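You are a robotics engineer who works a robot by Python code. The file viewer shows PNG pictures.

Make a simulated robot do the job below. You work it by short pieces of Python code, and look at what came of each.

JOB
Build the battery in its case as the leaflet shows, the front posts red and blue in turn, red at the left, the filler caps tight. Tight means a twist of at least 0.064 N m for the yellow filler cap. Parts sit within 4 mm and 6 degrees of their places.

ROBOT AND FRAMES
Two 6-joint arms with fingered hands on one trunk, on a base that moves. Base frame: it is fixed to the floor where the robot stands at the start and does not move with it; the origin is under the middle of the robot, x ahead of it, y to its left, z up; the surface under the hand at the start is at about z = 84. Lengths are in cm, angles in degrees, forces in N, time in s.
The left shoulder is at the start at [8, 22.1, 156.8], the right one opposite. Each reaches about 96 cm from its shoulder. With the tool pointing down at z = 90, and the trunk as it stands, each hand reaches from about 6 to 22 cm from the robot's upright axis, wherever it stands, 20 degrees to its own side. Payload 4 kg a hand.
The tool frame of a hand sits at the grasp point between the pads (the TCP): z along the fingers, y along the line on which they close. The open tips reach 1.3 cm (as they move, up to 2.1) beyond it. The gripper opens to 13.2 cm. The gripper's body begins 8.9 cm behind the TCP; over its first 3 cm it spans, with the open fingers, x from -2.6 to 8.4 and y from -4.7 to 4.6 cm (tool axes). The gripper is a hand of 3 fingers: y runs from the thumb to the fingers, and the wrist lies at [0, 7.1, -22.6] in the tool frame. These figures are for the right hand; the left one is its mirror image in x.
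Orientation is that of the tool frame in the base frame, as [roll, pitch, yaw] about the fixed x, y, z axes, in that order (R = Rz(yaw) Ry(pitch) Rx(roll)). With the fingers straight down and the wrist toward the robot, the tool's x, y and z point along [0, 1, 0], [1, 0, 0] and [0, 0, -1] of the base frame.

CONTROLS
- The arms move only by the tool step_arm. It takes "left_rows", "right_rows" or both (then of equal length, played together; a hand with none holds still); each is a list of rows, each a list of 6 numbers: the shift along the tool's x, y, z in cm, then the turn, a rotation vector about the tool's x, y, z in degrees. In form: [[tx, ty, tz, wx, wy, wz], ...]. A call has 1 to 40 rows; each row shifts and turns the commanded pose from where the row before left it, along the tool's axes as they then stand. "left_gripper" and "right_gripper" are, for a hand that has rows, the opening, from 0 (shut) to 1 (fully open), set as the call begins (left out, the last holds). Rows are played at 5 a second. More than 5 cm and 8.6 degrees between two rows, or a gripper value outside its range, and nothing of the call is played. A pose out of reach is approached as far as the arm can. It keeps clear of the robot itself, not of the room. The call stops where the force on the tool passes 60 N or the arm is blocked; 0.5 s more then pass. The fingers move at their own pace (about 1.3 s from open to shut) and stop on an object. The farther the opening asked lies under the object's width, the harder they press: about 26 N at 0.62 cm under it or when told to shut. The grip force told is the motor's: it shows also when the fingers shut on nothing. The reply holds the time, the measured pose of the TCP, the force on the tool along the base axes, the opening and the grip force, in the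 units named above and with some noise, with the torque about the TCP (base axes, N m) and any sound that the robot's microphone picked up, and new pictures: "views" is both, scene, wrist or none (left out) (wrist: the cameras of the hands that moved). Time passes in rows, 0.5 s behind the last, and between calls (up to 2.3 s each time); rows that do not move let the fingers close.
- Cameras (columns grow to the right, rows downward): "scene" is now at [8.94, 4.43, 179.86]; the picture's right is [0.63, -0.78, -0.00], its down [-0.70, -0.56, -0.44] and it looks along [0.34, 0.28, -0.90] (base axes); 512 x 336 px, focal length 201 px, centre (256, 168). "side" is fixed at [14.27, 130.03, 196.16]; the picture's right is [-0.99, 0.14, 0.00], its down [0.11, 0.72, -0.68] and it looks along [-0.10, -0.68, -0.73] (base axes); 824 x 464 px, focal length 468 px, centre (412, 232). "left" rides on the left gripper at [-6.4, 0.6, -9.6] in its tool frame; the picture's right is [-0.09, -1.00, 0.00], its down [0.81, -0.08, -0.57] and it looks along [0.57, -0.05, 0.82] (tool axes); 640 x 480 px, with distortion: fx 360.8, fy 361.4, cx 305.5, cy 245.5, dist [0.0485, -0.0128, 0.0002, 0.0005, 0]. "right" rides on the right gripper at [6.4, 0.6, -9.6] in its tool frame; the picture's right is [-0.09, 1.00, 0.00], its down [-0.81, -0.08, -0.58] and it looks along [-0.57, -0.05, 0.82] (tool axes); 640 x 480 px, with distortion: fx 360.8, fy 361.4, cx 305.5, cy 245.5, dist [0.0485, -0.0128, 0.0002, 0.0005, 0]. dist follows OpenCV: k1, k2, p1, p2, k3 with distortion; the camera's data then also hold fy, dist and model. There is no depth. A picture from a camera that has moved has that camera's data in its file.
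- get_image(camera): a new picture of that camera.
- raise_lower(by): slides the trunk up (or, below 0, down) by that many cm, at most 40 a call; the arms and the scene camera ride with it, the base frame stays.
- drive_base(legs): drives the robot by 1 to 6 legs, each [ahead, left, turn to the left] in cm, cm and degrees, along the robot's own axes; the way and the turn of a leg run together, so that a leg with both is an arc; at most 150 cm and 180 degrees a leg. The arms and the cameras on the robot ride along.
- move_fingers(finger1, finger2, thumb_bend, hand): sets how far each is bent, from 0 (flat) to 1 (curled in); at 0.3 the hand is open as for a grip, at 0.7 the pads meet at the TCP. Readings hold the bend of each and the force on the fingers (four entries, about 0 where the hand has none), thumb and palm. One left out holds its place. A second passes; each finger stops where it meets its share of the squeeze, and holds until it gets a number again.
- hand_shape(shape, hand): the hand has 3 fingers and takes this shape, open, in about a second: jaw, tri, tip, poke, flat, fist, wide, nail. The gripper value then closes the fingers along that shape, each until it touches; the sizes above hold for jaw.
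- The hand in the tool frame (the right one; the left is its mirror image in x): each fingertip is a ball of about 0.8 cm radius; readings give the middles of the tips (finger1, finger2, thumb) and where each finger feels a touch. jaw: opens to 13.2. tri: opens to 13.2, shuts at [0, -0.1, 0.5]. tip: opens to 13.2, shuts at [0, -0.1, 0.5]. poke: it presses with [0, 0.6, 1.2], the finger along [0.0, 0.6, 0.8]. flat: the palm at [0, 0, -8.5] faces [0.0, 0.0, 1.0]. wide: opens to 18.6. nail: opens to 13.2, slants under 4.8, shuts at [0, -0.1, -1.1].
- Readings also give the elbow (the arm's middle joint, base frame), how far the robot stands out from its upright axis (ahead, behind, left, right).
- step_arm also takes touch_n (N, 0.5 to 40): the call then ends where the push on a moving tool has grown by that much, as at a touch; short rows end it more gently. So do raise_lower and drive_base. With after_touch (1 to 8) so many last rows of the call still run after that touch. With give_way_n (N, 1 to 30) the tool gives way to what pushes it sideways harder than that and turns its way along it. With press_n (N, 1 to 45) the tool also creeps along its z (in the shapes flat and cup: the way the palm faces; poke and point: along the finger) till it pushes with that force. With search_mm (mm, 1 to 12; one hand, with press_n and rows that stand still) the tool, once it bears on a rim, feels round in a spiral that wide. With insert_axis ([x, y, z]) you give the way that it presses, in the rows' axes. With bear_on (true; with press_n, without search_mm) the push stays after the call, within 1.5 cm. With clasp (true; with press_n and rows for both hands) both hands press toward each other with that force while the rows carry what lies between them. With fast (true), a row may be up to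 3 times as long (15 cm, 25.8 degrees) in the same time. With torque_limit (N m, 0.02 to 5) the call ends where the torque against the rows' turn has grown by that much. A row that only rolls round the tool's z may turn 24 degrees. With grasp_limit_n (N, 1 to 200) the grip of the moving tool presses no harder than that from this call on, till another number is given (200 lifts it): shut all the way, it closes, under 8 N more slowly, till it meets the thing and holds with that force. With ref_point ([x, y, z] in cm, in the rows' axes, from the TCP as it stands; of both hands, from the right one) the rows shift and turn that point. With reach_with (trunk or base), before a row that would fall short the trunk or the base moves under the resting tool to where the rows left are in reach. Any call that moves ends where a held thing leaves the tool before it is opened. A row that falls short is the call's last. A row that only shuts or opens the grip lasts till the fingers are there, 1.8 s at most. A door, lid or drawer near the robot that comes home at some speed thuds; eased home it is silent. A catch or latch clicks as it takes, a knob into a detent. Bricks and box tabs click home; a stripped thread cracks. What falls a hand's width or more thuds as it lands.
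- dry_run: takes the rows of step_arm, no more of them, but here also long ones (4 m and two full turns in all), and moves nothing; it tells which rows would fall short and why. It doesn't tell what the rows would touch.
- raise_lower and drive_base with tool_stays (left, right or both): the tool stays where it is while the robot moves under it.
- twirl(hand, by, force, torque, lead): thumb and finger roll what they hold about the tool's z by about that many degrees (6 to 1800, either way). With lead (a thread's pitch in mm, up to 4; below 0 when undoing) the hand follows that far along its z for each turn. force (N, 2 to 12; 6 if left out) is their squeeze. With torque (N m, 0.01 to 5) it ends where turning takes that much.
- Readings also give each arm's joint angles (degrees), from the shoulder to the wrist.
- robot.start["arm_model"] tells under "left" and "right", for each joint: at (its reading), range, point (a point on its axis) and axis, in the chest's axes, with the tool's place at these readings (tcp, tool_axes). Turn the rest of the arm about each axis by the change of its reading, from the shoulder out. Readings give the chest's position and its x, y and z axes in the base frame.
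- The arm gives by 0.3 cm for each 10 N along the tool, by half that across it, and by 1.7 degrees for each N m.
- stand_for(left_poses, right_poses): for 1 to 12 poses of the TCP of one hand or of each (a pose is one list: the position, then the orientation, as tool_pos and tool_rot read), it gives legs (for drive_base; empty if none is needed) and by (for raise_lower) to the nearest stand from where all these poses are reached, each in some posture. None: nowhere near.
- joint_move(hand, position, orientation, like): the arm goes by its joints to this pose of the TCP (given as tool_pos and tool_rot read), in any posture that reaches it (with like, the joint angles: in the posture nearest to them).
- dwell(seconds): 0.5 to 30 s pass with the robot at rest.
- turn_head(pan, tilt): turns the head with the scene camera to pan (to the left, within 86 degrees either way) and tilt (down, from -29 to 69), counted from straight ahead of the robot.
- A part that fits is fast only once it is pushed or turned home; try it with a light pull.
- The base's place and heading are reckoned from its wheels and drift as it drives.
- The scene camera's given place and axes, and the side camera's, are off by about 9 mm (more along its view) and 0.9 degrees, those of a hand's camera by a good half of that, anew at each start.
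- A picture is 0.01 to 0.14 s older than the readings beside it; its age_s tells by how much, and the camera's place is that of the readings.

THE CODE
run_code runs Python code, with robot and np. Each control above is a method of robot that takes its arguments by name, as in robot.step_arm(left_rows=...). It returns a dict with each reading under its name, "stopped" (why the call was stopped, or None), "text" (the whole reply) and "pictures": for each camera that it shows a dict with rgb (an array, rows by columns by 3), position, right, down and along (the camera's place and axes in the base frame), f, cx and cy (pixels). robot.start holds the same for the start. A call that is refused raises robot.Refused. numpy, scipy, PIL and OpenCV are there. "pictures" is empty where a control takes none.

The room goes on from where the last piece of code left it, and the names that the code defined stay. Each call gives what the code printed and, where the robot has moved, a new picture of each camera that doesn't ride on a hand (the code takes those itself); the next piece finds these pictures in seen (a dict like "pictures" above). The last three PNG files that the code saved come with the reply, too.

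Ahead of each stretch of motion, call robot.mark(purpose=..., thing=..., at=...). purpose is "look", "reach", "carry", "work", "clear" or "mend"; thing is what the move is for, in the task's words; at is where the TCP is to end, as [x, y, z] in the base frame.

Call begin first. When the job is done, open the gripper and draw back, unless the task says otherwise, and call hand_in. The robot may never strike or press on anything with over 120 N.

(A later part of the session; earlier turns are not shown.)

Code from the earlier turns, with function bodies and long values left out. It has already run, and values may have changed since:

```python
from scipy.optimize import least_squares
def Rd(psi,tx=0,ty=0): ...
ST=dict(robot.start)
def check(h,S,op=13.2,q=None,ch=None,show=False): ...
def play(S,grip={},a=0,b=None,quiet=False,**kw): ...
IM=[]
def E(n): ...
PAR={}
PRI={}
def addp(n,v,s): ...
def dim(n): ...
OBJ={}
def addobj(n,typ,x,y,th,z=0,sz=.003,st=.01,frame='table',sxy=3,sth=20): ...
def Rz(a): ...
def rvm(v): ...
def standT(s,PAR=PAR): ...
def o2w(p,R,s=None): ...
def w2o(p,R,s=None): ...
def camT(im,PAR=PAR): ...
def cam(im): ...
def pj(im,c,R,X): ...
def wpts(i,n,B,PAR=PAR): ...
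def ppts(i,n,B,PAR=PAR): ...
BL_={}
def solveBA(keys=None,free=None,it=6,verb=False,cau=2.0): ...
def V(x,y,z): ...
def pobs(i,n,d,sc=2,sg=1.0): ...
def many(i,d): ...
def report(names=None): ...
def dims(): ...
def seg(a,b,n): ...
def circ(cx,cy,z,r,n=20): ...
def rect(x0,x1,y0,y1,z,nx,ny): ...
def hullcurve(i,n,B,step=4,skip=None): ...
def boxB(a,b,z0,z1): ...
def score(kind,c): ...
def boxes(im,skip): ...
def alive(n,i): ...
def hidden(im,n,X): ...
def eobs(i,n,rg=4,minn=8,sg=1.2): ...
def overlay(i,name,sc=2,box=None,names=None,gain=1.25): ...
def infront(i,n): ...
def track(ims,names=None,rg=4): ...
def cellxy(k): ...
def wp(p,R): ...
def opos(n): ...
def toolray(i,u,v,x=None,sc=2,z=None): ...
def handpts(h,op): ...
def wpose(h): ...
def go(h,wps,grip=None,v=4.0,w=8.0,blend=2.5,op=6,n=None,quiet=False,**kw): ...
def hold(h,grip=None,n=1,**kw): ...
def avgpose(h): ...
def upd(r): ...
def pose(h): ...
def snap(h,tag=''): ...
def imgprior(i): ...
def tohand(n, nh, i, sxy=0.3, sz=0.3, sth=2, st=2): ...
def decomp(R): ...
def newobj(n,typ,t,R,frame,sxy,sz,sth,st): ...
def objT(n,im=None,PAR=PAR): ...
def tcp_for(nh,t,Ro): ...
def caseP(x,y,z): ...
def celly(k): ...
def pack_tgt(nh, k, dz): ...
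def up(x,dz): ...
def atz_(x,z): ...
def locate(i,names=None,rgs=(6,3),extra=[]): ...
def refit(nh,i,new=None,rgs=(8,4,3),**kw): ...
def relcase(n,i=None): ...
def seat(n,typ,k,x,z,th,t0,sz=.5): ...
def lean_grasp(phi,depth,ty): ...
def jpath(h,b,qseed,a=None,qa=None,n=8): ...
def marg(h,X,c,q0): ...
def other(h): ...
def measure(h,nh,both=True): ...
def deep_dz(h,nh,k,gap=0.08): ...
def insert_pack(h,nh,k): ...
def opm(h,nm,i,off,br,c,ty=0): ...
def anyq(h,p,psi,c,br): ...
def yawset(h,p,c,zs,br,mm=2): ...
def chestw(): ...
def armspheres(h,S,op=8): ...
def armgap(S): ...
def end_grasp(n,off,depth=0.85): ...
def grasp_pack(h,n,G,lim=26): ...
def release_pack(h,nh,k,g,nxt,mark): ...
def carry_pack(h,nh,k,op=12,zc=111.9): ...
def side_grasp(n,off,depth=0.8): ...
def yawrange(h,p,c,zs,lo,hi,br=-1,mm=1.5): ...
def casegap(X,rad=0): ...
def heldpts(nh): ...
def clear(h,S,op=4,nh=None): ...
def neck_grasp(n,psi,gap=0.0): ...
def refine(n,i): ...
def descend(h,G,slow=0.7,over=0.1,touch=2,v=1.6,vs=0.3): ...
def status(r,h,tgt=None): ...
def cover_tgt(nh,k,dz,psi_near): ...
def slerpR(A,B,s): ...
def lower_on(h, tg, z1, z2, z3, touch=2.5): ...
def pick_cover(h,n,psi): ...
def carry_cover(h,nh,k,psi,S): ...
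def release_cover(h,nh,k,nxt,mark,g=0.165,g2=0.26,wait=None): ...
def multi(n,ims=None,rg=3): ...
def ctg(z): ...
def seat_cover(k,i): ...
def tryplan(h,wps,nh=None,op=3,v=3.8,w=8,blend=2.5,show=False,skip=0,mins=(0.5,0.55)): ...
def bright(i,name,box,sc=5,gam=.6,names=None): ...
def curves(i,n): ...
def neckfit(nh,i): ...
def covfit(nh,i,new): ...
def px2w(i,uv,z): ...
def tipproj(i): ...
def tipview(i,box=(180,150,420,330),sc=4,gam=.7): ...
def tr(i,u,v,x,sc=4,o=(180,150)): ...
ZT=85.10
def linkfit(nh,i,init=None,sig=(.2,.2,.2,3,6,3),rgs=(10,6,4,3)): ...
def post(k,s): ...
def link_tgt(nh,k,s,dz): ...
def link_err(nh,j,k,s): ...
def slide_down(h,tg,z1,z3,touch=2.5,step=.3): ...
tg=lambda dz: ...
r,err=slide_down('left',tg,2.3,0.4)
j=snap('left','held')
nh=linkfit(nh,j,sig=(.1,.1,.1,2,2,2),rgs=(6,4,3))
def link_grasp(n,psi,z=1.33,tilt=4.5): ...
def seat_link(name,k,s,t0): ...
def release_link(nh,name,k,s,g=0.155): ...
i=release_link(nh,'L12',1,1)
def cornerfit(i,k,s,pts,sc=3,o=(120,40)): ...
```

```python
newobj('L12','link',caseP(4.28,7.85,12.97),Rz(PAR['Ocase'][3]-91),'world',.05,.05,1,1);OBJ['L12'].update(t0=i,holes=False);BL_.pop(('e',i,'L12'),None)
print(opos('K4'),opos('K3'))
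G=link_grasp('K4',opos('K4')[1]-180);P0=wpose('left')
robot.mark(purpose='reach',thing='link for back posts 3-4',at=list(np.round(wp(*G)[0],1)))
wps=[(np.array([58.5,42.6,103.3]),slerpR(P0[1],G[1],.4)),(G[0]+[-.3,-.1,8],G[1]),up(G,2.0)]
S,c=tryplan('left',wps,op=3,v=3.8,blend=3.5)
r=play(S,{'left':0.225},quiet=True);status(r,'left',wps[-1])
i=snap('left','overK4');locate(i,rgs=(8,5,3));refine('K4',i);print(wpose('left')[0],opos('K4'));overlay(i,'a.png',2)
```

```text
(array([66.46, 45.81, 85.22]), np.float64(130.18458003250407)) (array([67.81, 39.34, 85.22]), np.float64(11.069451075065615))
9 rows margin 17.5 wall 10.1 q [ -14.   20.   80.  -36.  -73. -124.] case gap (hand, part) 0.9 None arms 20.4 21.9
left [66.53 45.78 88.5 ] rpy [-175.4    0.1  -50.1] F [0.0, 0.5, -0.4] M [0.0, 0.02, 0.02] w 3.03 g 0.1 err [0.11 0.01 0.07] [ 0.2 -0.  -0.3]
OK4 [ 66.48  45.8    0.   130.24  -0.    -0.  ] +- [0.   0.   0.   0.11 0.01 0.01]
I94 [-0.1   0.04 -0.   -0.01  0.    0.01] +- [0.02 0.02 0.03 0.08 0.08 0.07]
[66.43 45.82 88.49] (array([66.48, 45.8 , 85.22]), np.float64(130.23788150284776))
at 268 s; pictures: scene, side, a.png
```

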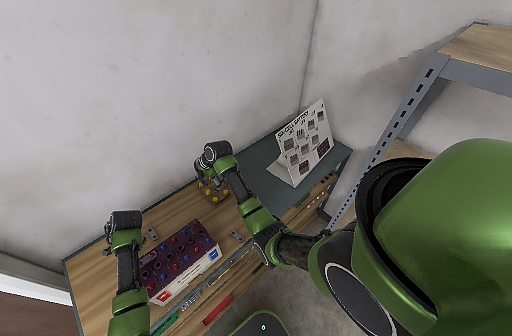

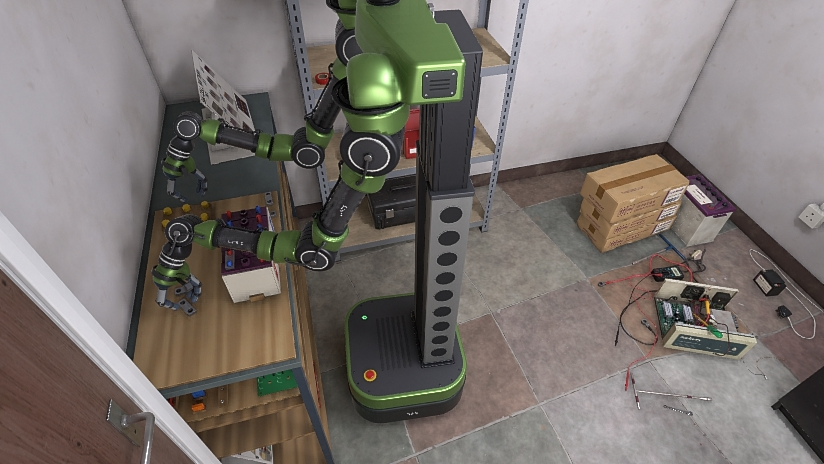

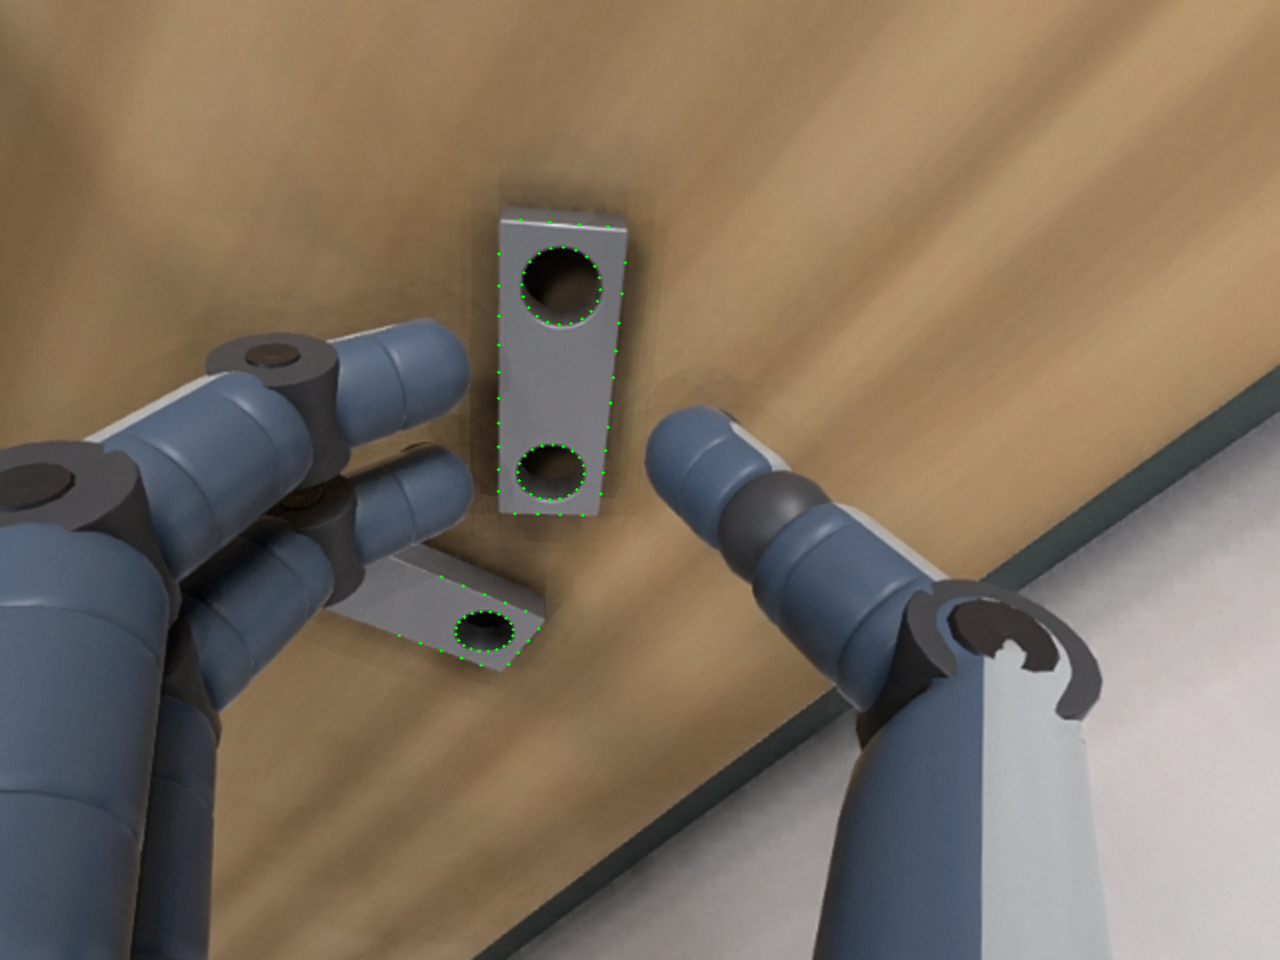

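```python
def pick_link(n,psi,k,s,lift=3.5):
    G=link_grasp(n,psi,z=1.22)
    r=go('left',[G],v=1.1,op=3)
    r=hold('left',0.0,5,press_n=9,grasp_limit_n=14);print(ST['left_fingertips'],ST['left_finger forces'])
    t,th=opos(n);OBJ[n]['t1']=len(IM);nh=n+'h'
    newobj(nh,'link',np.array([0,.06,-1.33]),rvm(np.array([-16.7,0,0.]))@Rz(-1.5),'tool',.2,.2,3,4);OBJ[nh].update(t0=len(IM),h='left',ref=len(IM))
    robot.mark(purpose='carry',thing='link for %s posts %d-%d'%('back' if s>0 else 'front',k,k+1),at=list(np.round(wp(*link_tgt(nh,k,s,.4))[0],1)))
    P=wpose('left');R2=Rd(psi)@rvm(np.array([16.5,0,0.]))
    S={'left':[wp(P[0]+[0,0,z],slerpR(P[1],R2,a)) for z,a in ((.3,0),(.8,0),(1.5,.15),(2.5,.55),(lift,1))]}
    r=play(S,quiet=True);status(r,'left');print(ST['left_fingertips'],ST['left_finger forces'])
    j=snap('left','lift'+n);nh=linkfit(nh,j,sig=(.3,.2,.2,3,6,3));overlay(j,'a.png',3,(150,60,450,320),names=[nh]);return nh,j
nh,j=pick_link('K4',opos('K4')[1]-180,3,1)
```

```text
left [66.46 45.87 86.54] rpy [-175.6    0.1  -49.7] F [-1.7, 0.7, 4.9] M [-0.05, 0.07, 0.0] w 3.06 g 0.0 err [0.03 0.11 0.22] [0.  0.1 0.1]
   left_touch [[-1.04, 2.11, 1.37], [1.24, 2.05, 1.35], None]
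left [66.46 45.65 86.73] rpy [-175.7   -0.1  -49.8] F [-3.2, -3.6, 7.6] M [-0.02, 0.01, -0.02] w 1.58 g 8.4
   left_mean force [-5.12, -2.27, 9.23]
   left_touch [[-1.06, 0.95, 0.56], [1.16, 1.1, 0.82], [0.06, -1.21, 0.81]]
[[-1.21, 1.58, 0.53], [1.17, 1.56, 0.64], [-0.04, -1.61, 0.35]] [4.1, 7.4, 0.0, 0.0, 7.5, 0.0]
left [66.46 45.69 89.9 ] rpy [-163.3    0.1  -49.9] F [0.0, 0.5, -1.5] M [0.0, 0.01, -0.01] w 1.44 g 14.0
   left_touch [[-1.21, 0.65, 0.63], [1.09, 0.66, 0.76], [0.17, -1.45, 1.25]]
[[-1.26, 1.14, 0.39], [1.15, 1.13, 0.54], [0.1, -1.42, 0.21]] [3.6, 6.7, 0.0, 0.0, 10.7, 0.1]
OK4h_24 [ -0.13   0.26  -1.35   0.86 -16.23  -0.07] +- [0.06 0.02 0.1  0.39 1.88 0.88]
res 0.42 52
at 273 s; pictures: scene, side, a.png
```

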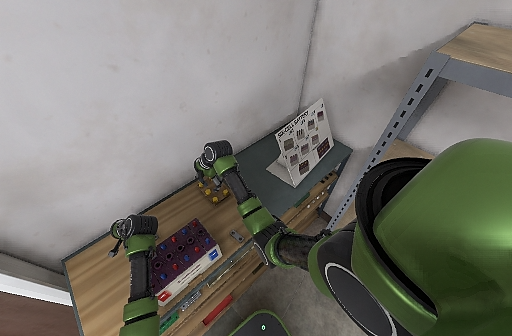

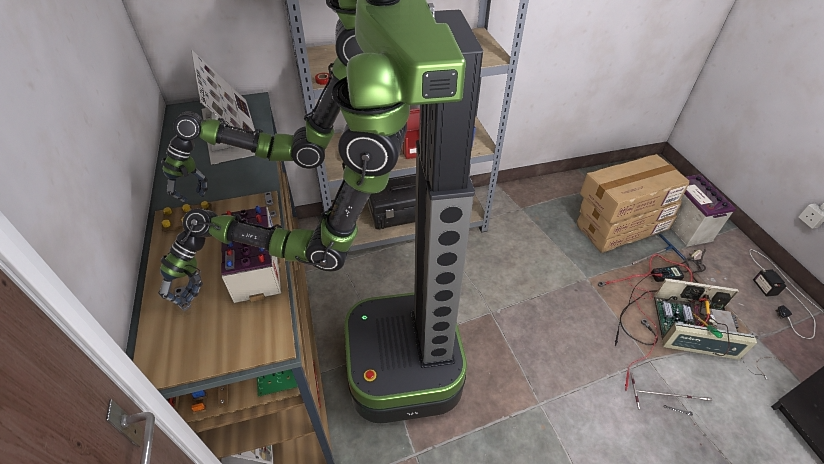

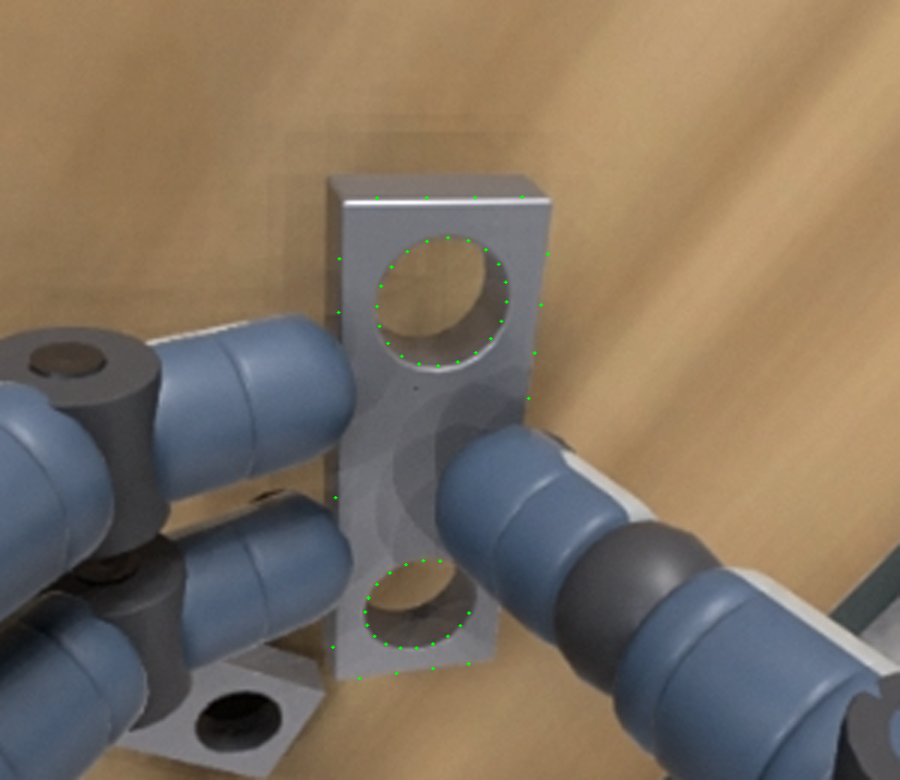

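```python
def hover_link(nh,k,s,wps,v=3.4,skip=0,**kw):
    S,c=tryplan('left',wps,nh,op=1.6,v=v,w=7,blend=3,mins=(.3,.3),skip=skip)
    r=play(S,quiet=True);status(r,'left',wps[-1]);print(ST['left_fingertips'],ST['left_finger forces'])
    j=snap('left','held');nh=linkfit(nh,j,sig=(.1,.1,.1,2,2,2),rgs=(6,4,3));locate(j);e=link_err(nh,j,k,s);bright(j,'a.png',(120,70,420,330),sc=3,gam=.7);return nh,j,e
P0=wpose('left');T=link_tgt(nh,3,1,2.5)
wps=[(P0[0]+[-.8,-1.5,7],slerpR(P0[1],T[1],.2)),(np.array([59.,37.5,103.6]),slerpR(P0[1],T[1],.8)),(T[0]+[.3,.2,1.2],T[1]),T]
nh,j,e=hover_link(nh,3,1,wps)
```

```text
10 rows margin 22.4 wall 11.3 q [ -36.    1.  124.  -33.  -79. -147.] case gap (hand, part) 0.9 0.5 arms 14.1 21.9
left [ 51.96  33.05 101.95] rpy [-163.8    0.2  -84.6] F [-0.7, 0.5, -0.5] M [-0.02, 0.02, 0.02] w 1.32 g 13.8 err [-0.07  0.01  0.06] [ 0.1 -0.   0.2]
   left_touch [[-1.2, 0.72, 0.62], [1.07, 0.72, 0.61], [0.28, -1.43, 1.29]]
[[-1.16, 1.35, 0.55], [1.18, 1.27, 0.69], [-0.07, -1.38, 0.2]] [3.8, 6.9, 0.0, 0.1, 11.1, 0.0]
OK4h_25 [ -0.13   0.2   -1.37   0.92 -15.57  -0.  ] +- [0.04 0.02 0.07 0.33 1.36 0.66]
res 0.35 57
holes - posts [[-0.14, 0.05, 0.45], [-0.12, -0.03, 0.5]] tilt [-90.77   0.17  -0.59]
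at 275 s; pictures: scene, side, a.png
```

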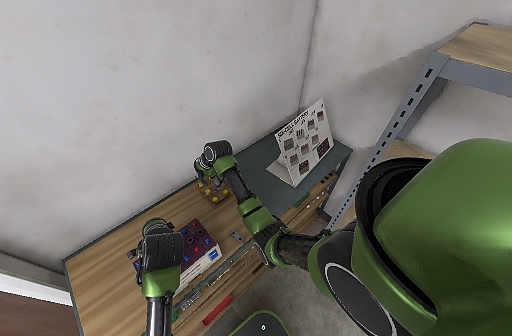

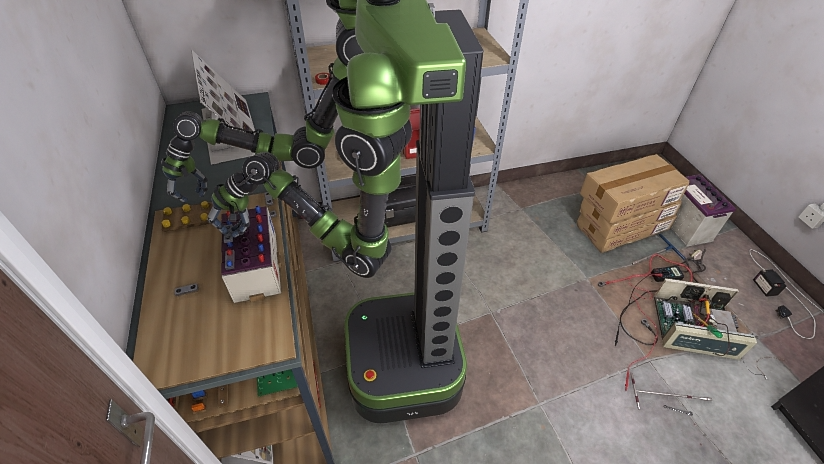

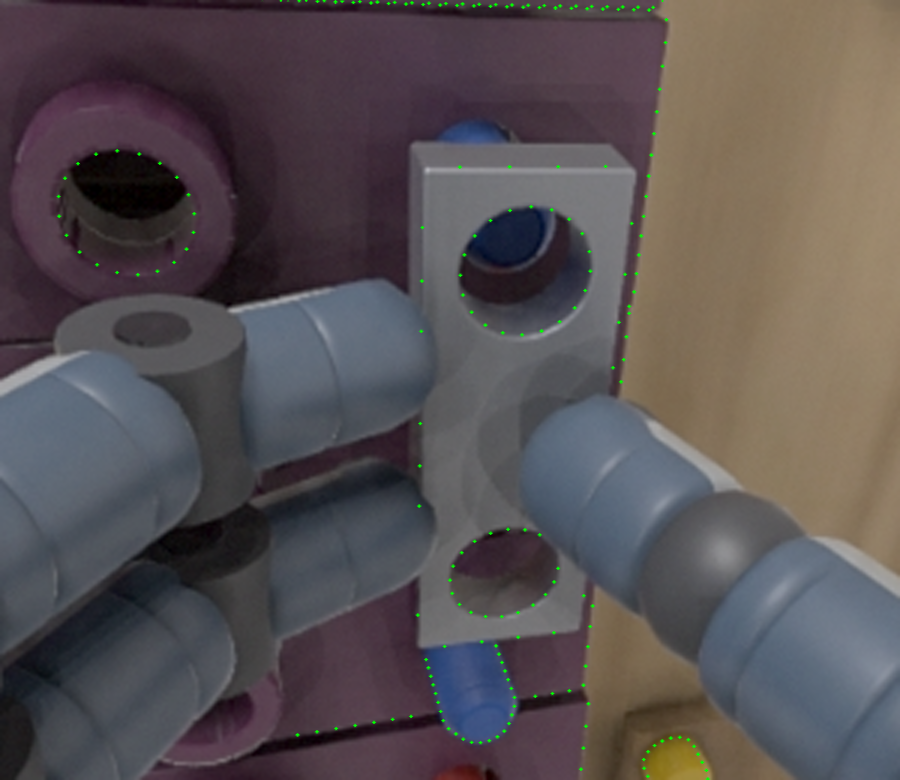

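```python
def put_link(nh,name,k,s,z3=.55):
    tg=lambda dz:link_tgt(nh,k,s,dz)
    zs=[2.38,2.25]+list(np.linspace(2.0,z3,6))
    r=play({'left':[wp(*tg(z)) for z in zs]},quiet=True,touch_n=2.5);status(r,'left',tg(z3));err=wpose('left')[0][2]-tg(z3)[0][2];print(err,ST['left_finger forces'])
    if err>.6 or ST['left_width']<.9: raise Exception('link not down')
    return release_link(nh,name,k,s)
i=put_link(nh,'L34',3,1);bright(i,'a.png',(120,40,440,330),sc=3,gam=.7)
```

```text
left [52.2  33.07 99.89] rpy [-164.2   -0.1  -85. ] F [1.1, -0.2, 0.8] M [0.05, 0.03, 0.04] w 1.28 g 14.0 err [ 0.11  0.02 -0.11] [-0.1 -0.2 -0.2]
   left_touch [[-1.18, 1.21, 0.46], [1.2, 0.86, 0.73], [0.17, -1.38, 1.27]]
-0.10531861173073764 [5.3, 7.2, 0.1, 0.0, 11.4, 0.0]
left [ 52.17  33.13 102.57] rpy [-164.4   -0.1  -85. ] F [0.3, 1.3, 0.2] M [0.01, 0.03, 0.04] w 2.05 g 0.1
OL34 [ 52.62  33.3   98.72 -83.79  -0.4   -1.1 ] +- [0.05 0.05 0.14 0.54 1.68 1.78]
L34 [ 4.15  0.12 13.5 ] [-91.    -0.54  -1.04]
at 279 s; pictures: scene, side, a.png
```

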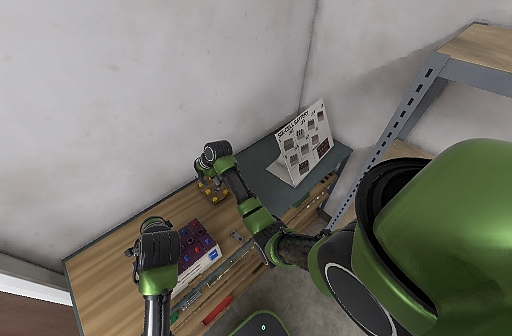

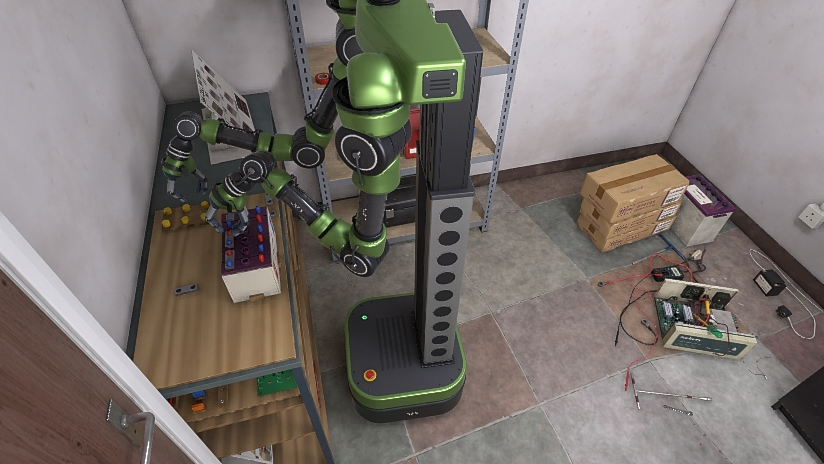

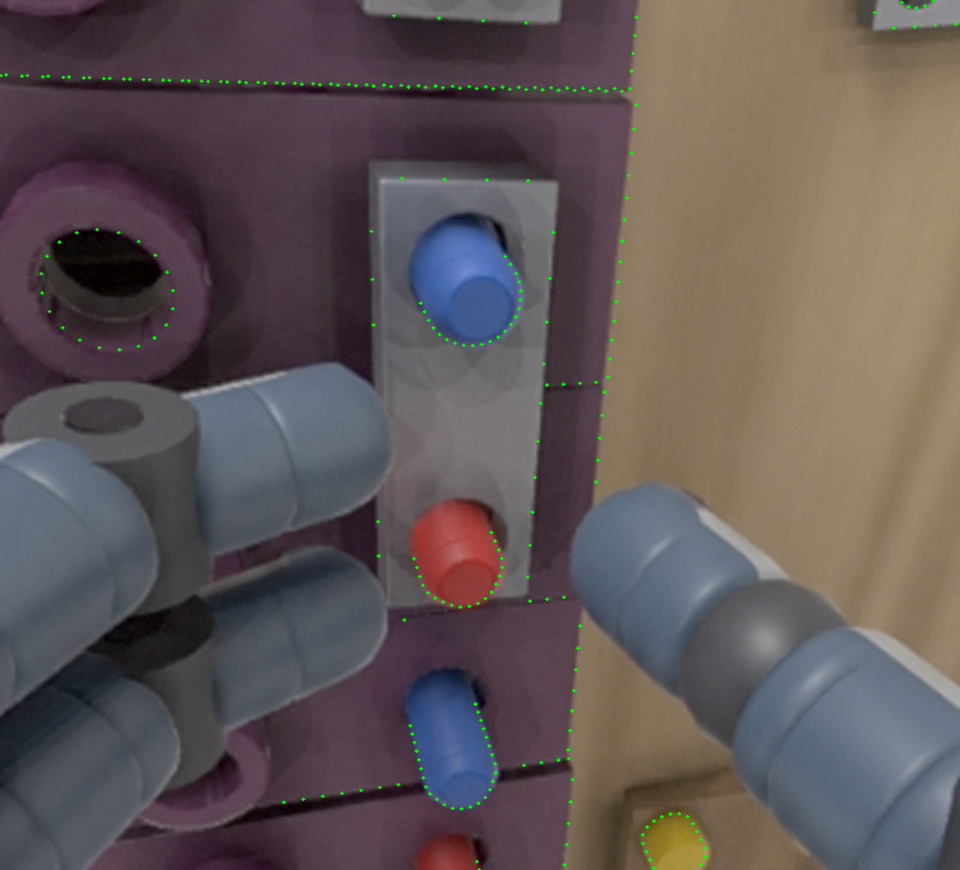

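```python
cornerfit(i,3,1,[((-3.1,-1.1,0),(379,178)),((-3.1,1.1,0),(557,182)),((3.1,1.1,0),(526,595)),((-3.1,-1.1,-.81),(370,162))])
def fixlink(name,k,s,i):
    seat_link(name,k,s,i);PAR['O'+name][2]+=.02;PRI['O'+name][1][2:]=[.03,1,.3,.3];BL_.pop(('e',i,name),None)
fixlink('L34',3,1,i)
G=link_grasp('K3',opos('K3')[1]);P0=wpose('left')
robot.mark(purpose='reach',thing='link for back posts 5-6',at=list(np.round(wp(*G)[0],1)))
wps=[(np.array([60.5,35.8,103.3]),slerpR(P0[1],G[1],.35)),(G[0]+[-.2,-.1,9],slerpR(P0[1],G[1],.85)),up(G,2.0)]
S,c=tryplan('left',wps,op=3,v=3.8,w=8.4,blend=3.5,show=True)
```

```text
[  4.3   -0.03  13.67 -91.05] [-0.1  0.4  0.4 -0.1 -0.2  0.  -0.4 -0.4  0.9 -0.5]
[ 52.7  33.3 102.6] [-165.   -0.  -82.] [ -35.    4.  123.  -34.  -82. -147.] [ 24.    1.9 100.7  25.4]
[ 54.3  33.8 102.8] [-165.   -1.  -75.] [ -34.    7.  120.  -37.  -84. -143.] [ 27.2   4.1 100.9  23.8]
[ 56.2  34.4 103. ] [-166.   -2.  -67.] [ -33.   11.  115.  -40.  -88. -138.] [ 27.3   5.  101.1  21.8]
[ 58.2  35.  103.1] [-167.   -2.  -60.] [ -31.   15.  110.  -43.  -91. -133.] [ 23.9   4.9 101.3  19.9]
[ 60.   35.7 103.1] [-168.   -2.  -52.] [ -30.   18.  105.  -46.  -94. -127.] [ 20.7   5.3 101.3  18.2]
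[ 61.3  36.2 102.1] [-169.   -2.  -44.] [ -29.   21.  100.  -48.  -97. -121.] [ 18.    6.4 100.3  17.1]
[ 62.5  36.8 100.8] [-170.   -3.  -36.] [ -28.   24.   93.  -50. -100. -114.] [15.3  6.7 99.  16.2]
[63.7 37.3 99.5] [-171.   -2.  -28.] [ -26.   27.   87.  -50. -102. -107.] [12.6  6.9 97.8 15.4]
[64.9 37.9 98.2] [-172.   -2.  -20.] [ -25.   30.   80.  -50. -105. -100.] [10.   7.2 96.5 14.2]
[66.  38.5 96.9] [-173.   -2.  -12.] [ -24.   33.   72.  -49. -107.  -93.] [ 7.7  7.7 95.3 12.7]
[67.1 39.  95.3] [-174.   -1.   -4.] [ -22.   37.   64.  -47. -109.  -84.] [ 6.1  8.7 93.7 11.3]
[67.4 39.1 92. ] [-175.   -1.    4.] [ -21.   40.   53.  -43. -109.  -74.] [ 6.4 10.9 90.5  9.9]
[67.5 39.2 89.5] [-175.   -0.    9.] [ -21.   43.   43.  -40. -107.  -66.] [ 8.1  9.5 88.   8.8]
[67.5 39.2 88.4] [-176.    0.   11.] [ -20.   45.   38.  -39. -106.  -62.] [ 9.4  5.2 87.   8.4]
14 rows margin 6.1 wall 8.4 q [ -20.   45.   38.  -39. -106.  -62.] case gap (hand, part) 0.8 None arms 9.9 21.8
at 279 s; pictures: none, as the robot has not moved
```

```python
r=play(S,{'left':0.225},quiet=True);status(r,'left',wps[-1])
i=snap('left','overK3');locate(i,rgs=(8,5,3));refine('K3',i);print(wpose('left')[0],opos('K3'));overlay(i,'a.png',2)
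```

```text
left [67.99 39.37 88.63] rpy [-175.6   -0.1   10.9] F [0.1, 0.8, 1.5] M [0.0, -0.01, -0.03] w 2.97 g 0.0 err [0.16 0.09 0.2 ] [-0.  -0.1 -0.1]
OK3 [67.82 39.33  0.   11.16 -0.    0.  ] +- [0.   0.   0.   0.08 0.01 0.01]
I98 [-0.1   0.02 -0.08 -0.    0.    0.  ] +- [0.02 0.01 0.05 0.08 0.08 0.08]
[67.89 39.39 88.55] (array([67.82, 39.33, 85.22]), np.float64(11.15846676898711))
at 283 s; pictures: scene, side, a.png
```

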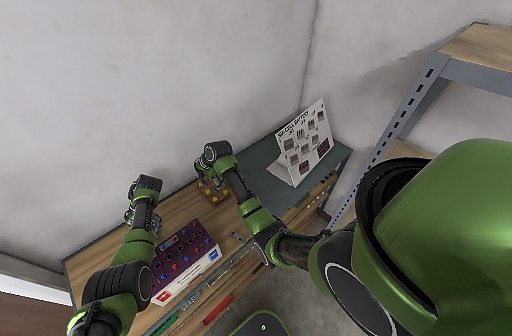

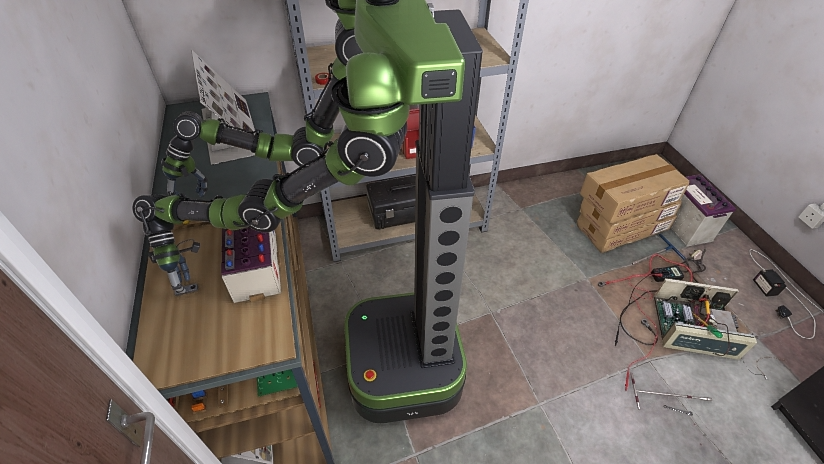

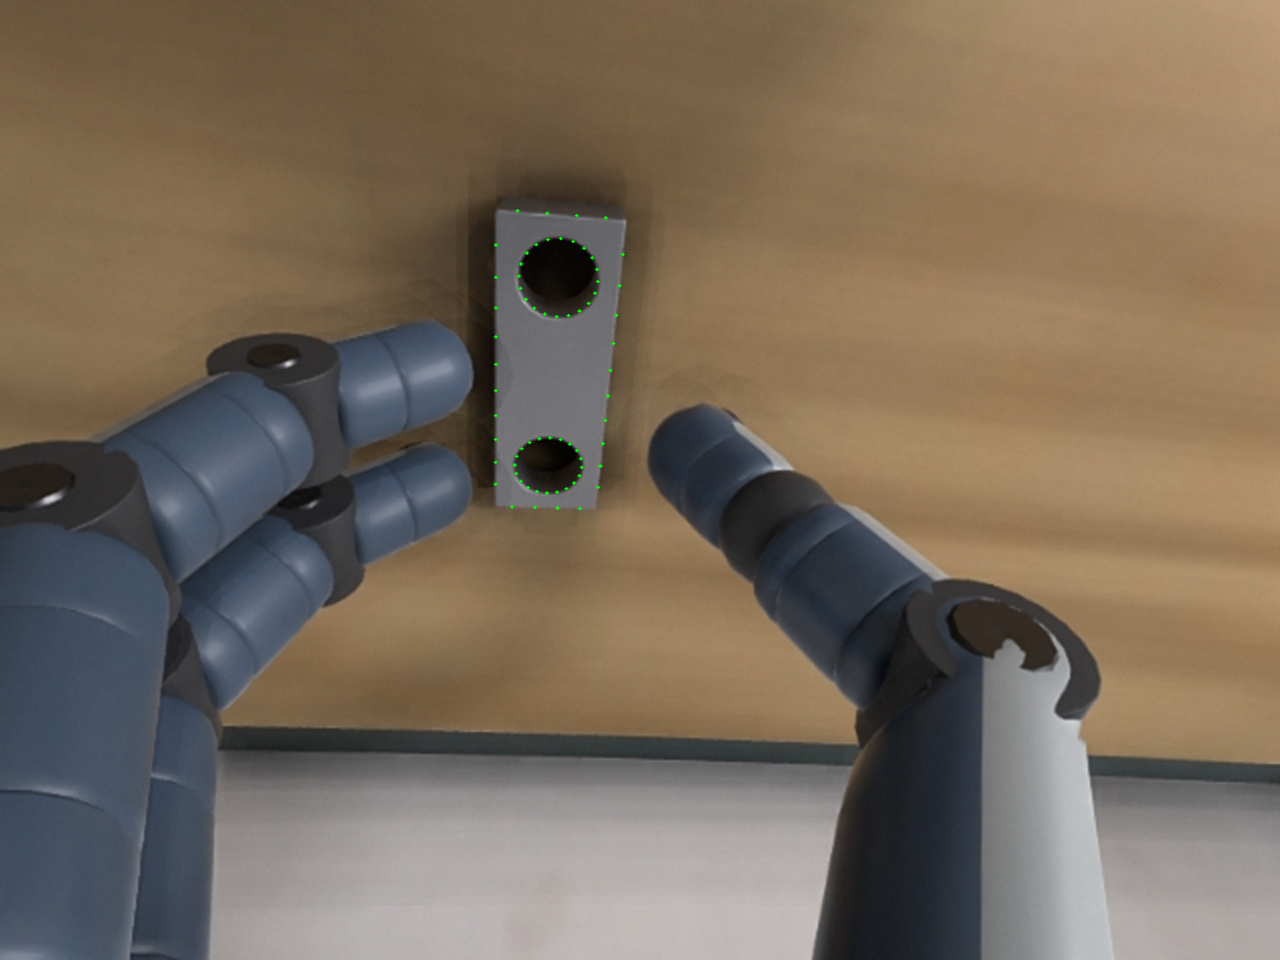

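```python
def pick_link(n,psi,k,s,lift=3.5,dpsi=0,roll=16.5,tilt=4.0):
    G=link_grasp(n,psi,z=1.2,tilt=tilt);R2=Rd(psi+dpsi)@rvm(np.array([roll,0,0.]))
    mk=lambda P:[wp(P[0]+[0,0,z],slerpR(P[1],R2,a)) for z,a in ((.3,0),(.8,0),(1.5,.15),(2.5,.55),(lift,1))]
    c=check('left',[wp(*G)]+mk(up(G,.3)),op=2);print(c);assert c['margin']>1
    r=go('left',[G],v=1.1,op=3)
    r=hold('left',0.0,5,press_n=10,grasp_limit_n=14);print(ST['left_fingertips'],ST['left_finger forces'])
    t,th=opos(n);OBJ[n]['t1']=len(IM);nh=n+'h'
    newobj(nh,'link',np.array([0,.15,-1.35]),rvm(np.array([-16.2,0,0.])),'tool',.2,.2,3,4);OBJ[nh].update(t0=len(IM),h='left',ref=len(IM))
    robot.mark(purpose='carry',thing='link for %s posts %d-%d'%('back' if s>0 else 'front',k,k+1),at=list(np.round(wp(*link_tgt(nh,k,s,.4))[0],1)))
    r=play({'left':mk(wpose('left'))},quiet=True);status(r,'left');print(ST['left_fingertips'],ST['left_finger forces'])
    j=snap('left','lift'+n);nh=linkfit(nh,j,sig=(.3,.2,.2,3,6,3));overlay(j,'a.png',3,(150,60,450,320),names=[nh]);return nh,j
G=link_grasp('K3',11.2)
for dp,ro in [(0,16.5),(-6,8),(-8,6),(-8,4)]:
    print(dp,ro,check('left',[wp(G[0]+[0,0,3.5],Rd(11.2+dp)@rvm(np.array([ro,0,0.])))]))
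nh,j=pick_link('K3',opos('K3')[1],5,1,dpsi=-10,roll=7)
```

```text
0 16.5 {'margin': np.float64(-99.0), 'dq': np.float64(31.5), 'zmin': np.float64(86.5), 'wall': np.float64(8.1), 'q': array([ -24.,   59.,    8.,  -45., -103.,  -51.])}
-6 8 {'margin': np.float64(8.7), 'dq': np.float64(5.6), 'zmin': np.float64(87.6), 'wall': np.float64(9.4), 'q': array([ -22.,   43.,   42.,  -44., -106.,  -68.])}
-8 6 {'margin': np.float64(9.5), 'dq': np.float64(8.5), 'zmin': np.float64(87.9), 'wall': np.float64(9.6), 'q': array([ -21.,   41.,   46.,  -43., -106.,  -71.])}
-8 4 {'margin': np.float64(9.6), 'dq': np.float64(9.4), 'zmin': np.float64(88.1), 'wall': np.float64(9.6), 'q': array([ -21.,   41.,   49.,  -41., -105.,  -72.])}
{'margin': np.float64(9.8), 'dq': np.float64(8.6), 'zmin': np.float64(84.9), 'wall': np.float64(8.4), 'q': array([ -22.,   41.,   47.,  -44., -105.,  -73.])}
left [67.91 39.   86.53] rpy [-176.3   -0.1   11.3] F [-1.5, -0.5, 6.9] M [-0.1, 0.01, -0.02] w 2.98 g 0.1 err [ 0.08 -0.28  0.23] [-0.3 -0.2  0.1]
   left_touch [[-1.2, 2.01, 1.35], [1.11, 2.1, 1.4], None]
left [68.07 38.71 86.67] rpy [-176.7   -0.1   11.3] F [-1.1, -5.6, 10.6] M [-0.27, 0.1, 0.02] w 1.65 g 0.0
   left_mean force [-0.61, -5.78, 9.21]
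   left_touch [[-1.11, 1.62, 1.67], None, [-0.02, -1.37, 0.91]]
[[-1.14, 1.65, 0.71], [1.17, 1.51, 0.59], [0.05, -2.12, 0.42]] [9.5, 0.1, 0.0, 0.0, 0.5, 0.0]
left [67.87 39.11 89.8 ] rpy [-172.3    0.1    1.2] F [-0.1, 0.6, 0.3] M [-0.01, -0.04, -0.01] w 1.43 g 14.2
   left_touch [[-1.12, 0.36, 0.71], [1.23, 0.4, 0.57], [-0.29, -1.69, 1.29]]
[[-1.21, 0.87, 0.36], [1.23, 1.02, 0.43], [0.01, -1.55, 0.29]] [6.2, 4.3, 0.1, 0.0, 11.7, 0.1]
OK3h_26 [  0.     0.34  -1.41   4.2  -15.12   1.13] +- [0.08 0.03 0.13 0.49 2.   1.08]
res 0.39 36
at 288 s; pictures: scene, side, a.png
```

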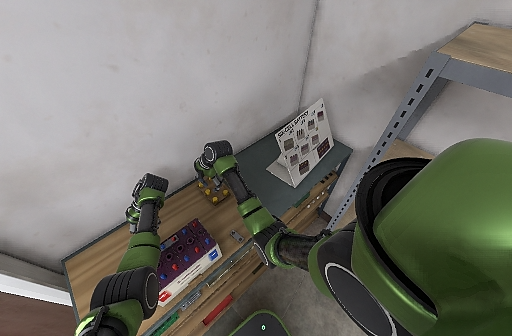

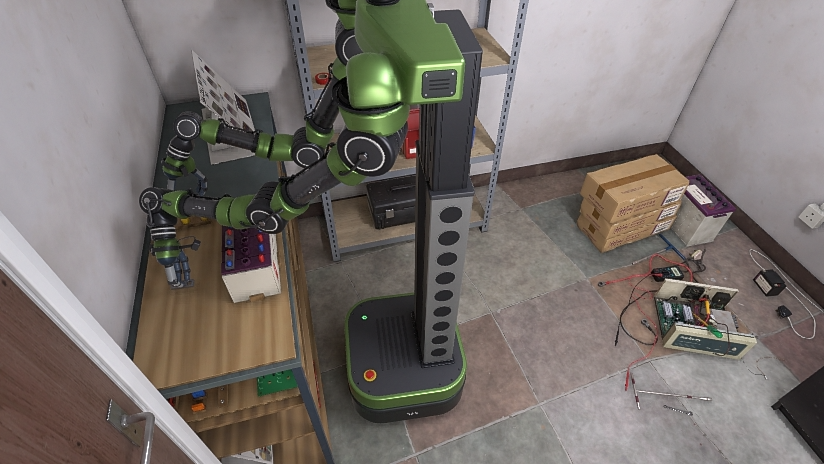

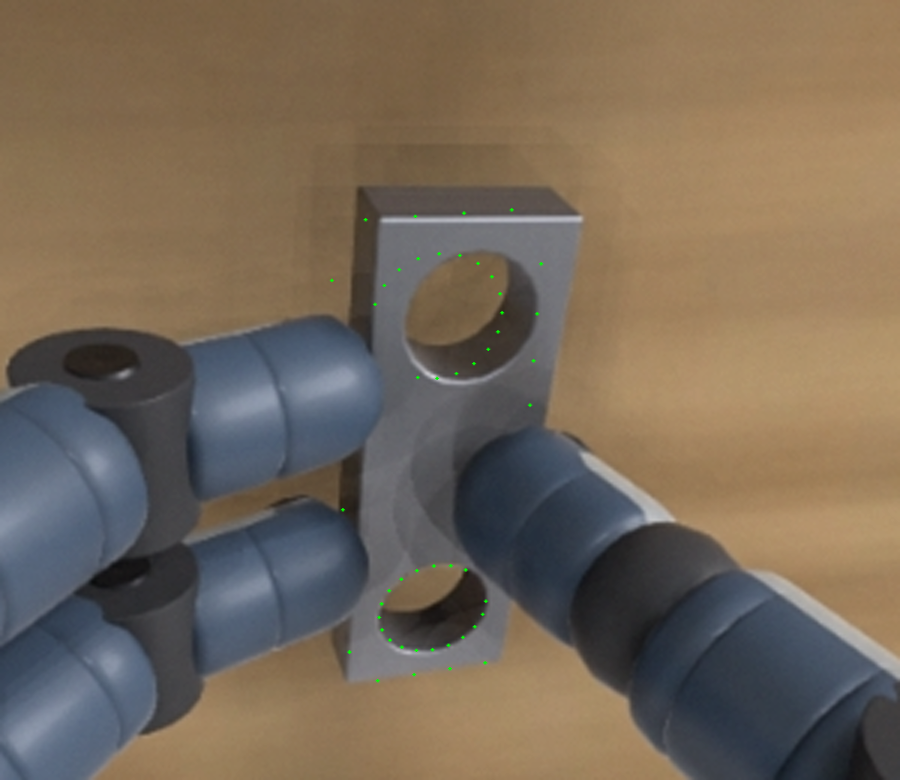

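```python
nh=linkfit(nh,j,[0,.45,-1.33,-1.8,-18,1],sig=(.3,.2,.2,3,6,3));overlay(j,'b.png',3,(150,60,450,320),names=[nh])
assert abs(PAR['O'+nh][3]+1.8)<2.5
P0=wpose('left');T=link_tgt(nh,5,1,2.5)
wps=[(P0[0]+[-1.5,-1.5,6.5],slerpR(P0[1],T[1],.25)),(np.array([60.5,31,103.6]),slerpR(P0[1],T[1],.7)),(T[0]+[.4,.3,1.2],T[1]),T]
S,c=tryplan('left',wps,nh,op=1.6,v=3.4,w=8,blend=3,mins=(.3,.3),show=True)
```

```text
OK3h_27 [ -0.04   0.49  -1.38  -0.79 -18.01   1.9 ] +- [0.07 0.02 0.11 0.4  1.69 0.89]
res 0.59 54
[67.4 38.8 90.8] [-172.   -0.   -2.] [ -23.   40.   50.  -46. -105.  -76.] [10.2  4.1 89.2 10.8]
[66.9 38.4 92.6] [-171.   -1.   -8.] [ -24.   36.   59.  -48. -105.  -83.] [10.3  9.  91.1 11.6]
[66.4 37.8 95. ] [-171.   -1.  -15.] [ -25.   33.   68.  -51. -104.  -92.] [11.4  9.4 93.4 12.6]
[65.5 36.9 97. ] [-170.   -2.  -22.] [ -27.   30.   76.  -52. -102.  -99.] [13.1  7.9 95.3 14. ]
[64.4 35.6 98.5] [-169.   -2.  -30.] [ -29.   27.   83.  -52. -100. -105.] [15.1  6.8 96.8 15.1]
[63.2 34.2 99.9] [-168.   -3.  -37.] [ -31.   25.   89.  -52.  -98. -111.] [17.3  6.2 98.2 16.1]
[ 62.   32.9 101.4] [-167.   -3.  -45.] [ -33.   23.   95.  -51.  -95. -117.] [19.6  5.8 99.7 17.2]
[ 60.8  31.5 102.9] [-166.   -3.  -52.] [ -34.   21.  100.  -50.  -93. -123.] [ 21.8   5.7 101.1  18.4]
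[ 59.1  30.  103.5] [-165.   -3.  -60.] [ -37.   18.  105.  -48.  -91. -127.] [ 24.3   4.7 101.7  20.1]
[ 56.9  28.3 103.3] [-164.   -3.  -67.] [ -40.   15.  109.  -46.  -88. -131.] [ 27.1   4.1 101.6  22.4]
[ 54.7  26.6 103.2] [-163.   -2.  -75.] [ -42.   12.  112.  -44.  -85. -134.] [ 29.9   3.6 101.4  24.8]
[ 53.1  25.4 102.5] [-162.   -2.  -79.] [ -45.   10.  114.  -43.  -83. -135.] [ 32.2   2.3 100.7  26.6]
[ 52.6  25.  101.8] [-162.   -2.  -80.] [ -45.    9.  114.  -43.  -82. -135.] [ 33.    1.  100.   27.2]
13 rows margin 10.2 wall 10.8 q [ -45.    9.  114.  -43.  -82. -135.] case gap (hand, part) 1.0 0.5 arms 6.2 21.8
at 288 s; pictures: b.png
```

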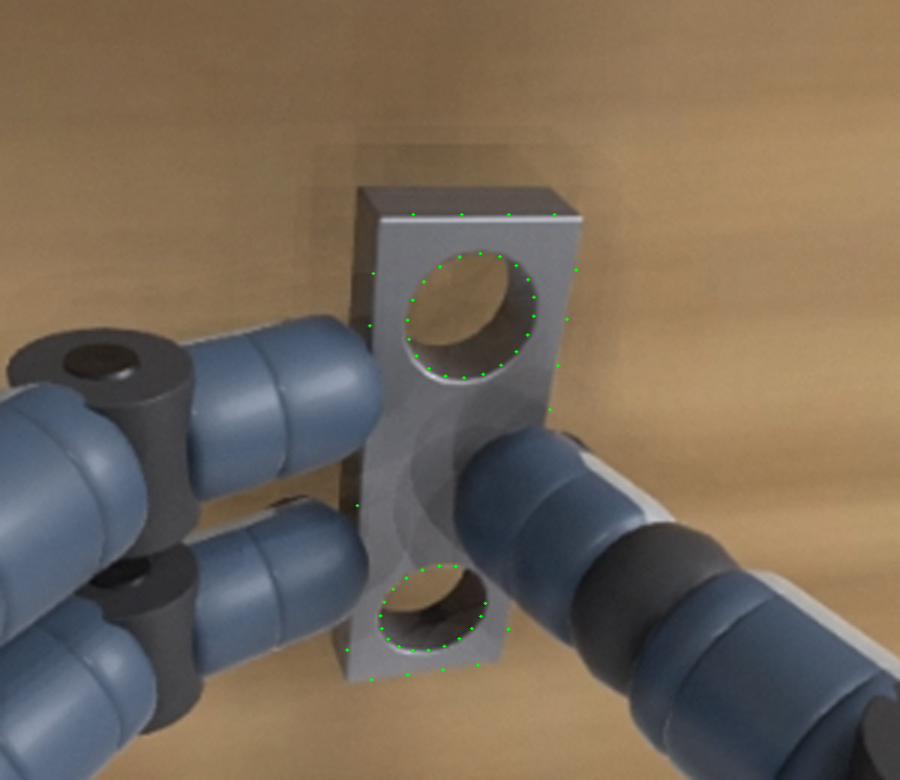

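```python
nh,j,e=hover_link(nh,5,1,wps)
```

```text
14 rows margin 10.2 wall 10.8 q [ -45.    9.  114.  -43.  -82. -135.] case gap (hand, part) 1.0 0.5 arms 6.2 21.8
left [ 52.73  25.01 101.72] rpy [-161.9   -1.7  -80.3] F [-0.2, -0.6, -0.6] M [0.02, -0.02, 0.0] w 1.45 g 13.9 err [-0.11 -0.07 -0.12] [ 0.2 -0.   0.2]
   left_touch [[-1.01, 0.41, 0.63], [1.3, 0.39, 0.58], [-0.23, -1.68, 1.23]]
[[-1.21, 0.87, 0.36], [1.23, 1.02, 0.43], [0.01, -1.55, 0.29]] [6.3, 4.7, 0.0, 0.0, 11.9, 0.0]
OK3h_28 [ -0.03   0.45  -1.38  -0.73 -17.97   1.92] +- [0.04 0.02 0.07 0.37 1.24 0.63]
res 0.32 54
holes - posts [[-0.09, -0.2, 0.27], [-0.07, -0.06, 0.29]] tilt [-87.88   0.19  -0.04]
at 291 s; pictures: scene, side, a.png
```

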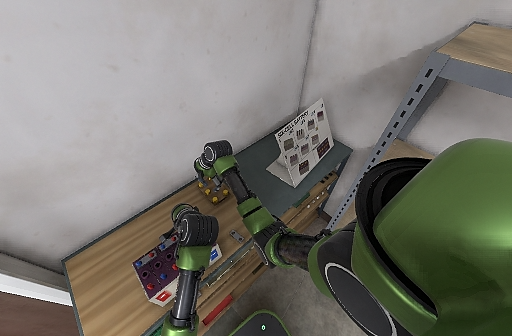

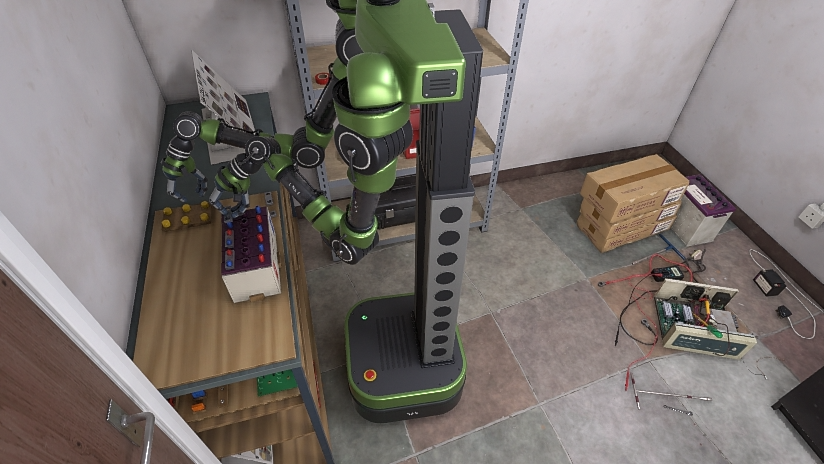

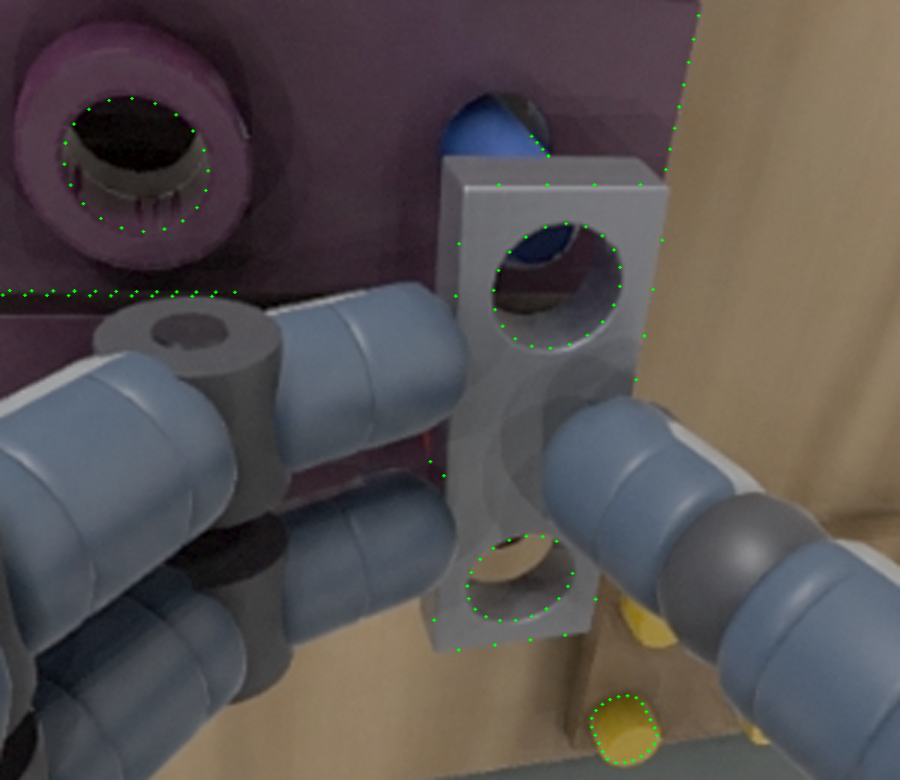

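```python
T=link_tgt(nh,5,1,2.25);r=play({'left':[wp(*T)]},quiet=True);status(r,'left',T)
j=snap('left','held');nh=linkfit(nh,j,sig=(.1,.1,.1,2,2,2),rgs=(6,4,3));locate(j);e=link_err(nh,j,5,1);bright(j,'a.png',(0,0,640,480),sc=2,gam=.7);bright(j,'b.png',(200,70,400,330),sc=4,gam=.6)
```

```text
left [ 53.    25.07 101.71] rpy [-162.3   -2.   -80.8] F [0.0, -0.2, -0.9] M [0.0, -0.03, -0.01] w 1.32 g 14.2 err [ 0.13 -0.02  0.11] [-0.2  0.3 -0.3]
   left_touch [[-1.13, 0.49, 0.64], [1.15, 0.51, 0.6], [-0.23, -1.56, 1.27]]
OK3h_29 [ -0.05   0.41  -1.38  -0.43 -17.24   1.44] +- [0.04 0.02 0.07 0.35 1.29 0.64]
res 0.36 58
holes - posts [[0.05, -0.11, 0.11], [0.04, 0.03, 0.18]] tilt [-88.17  -0.61  -0.42]
at 293 s; pictures: scene, side, a.png, b.png
```

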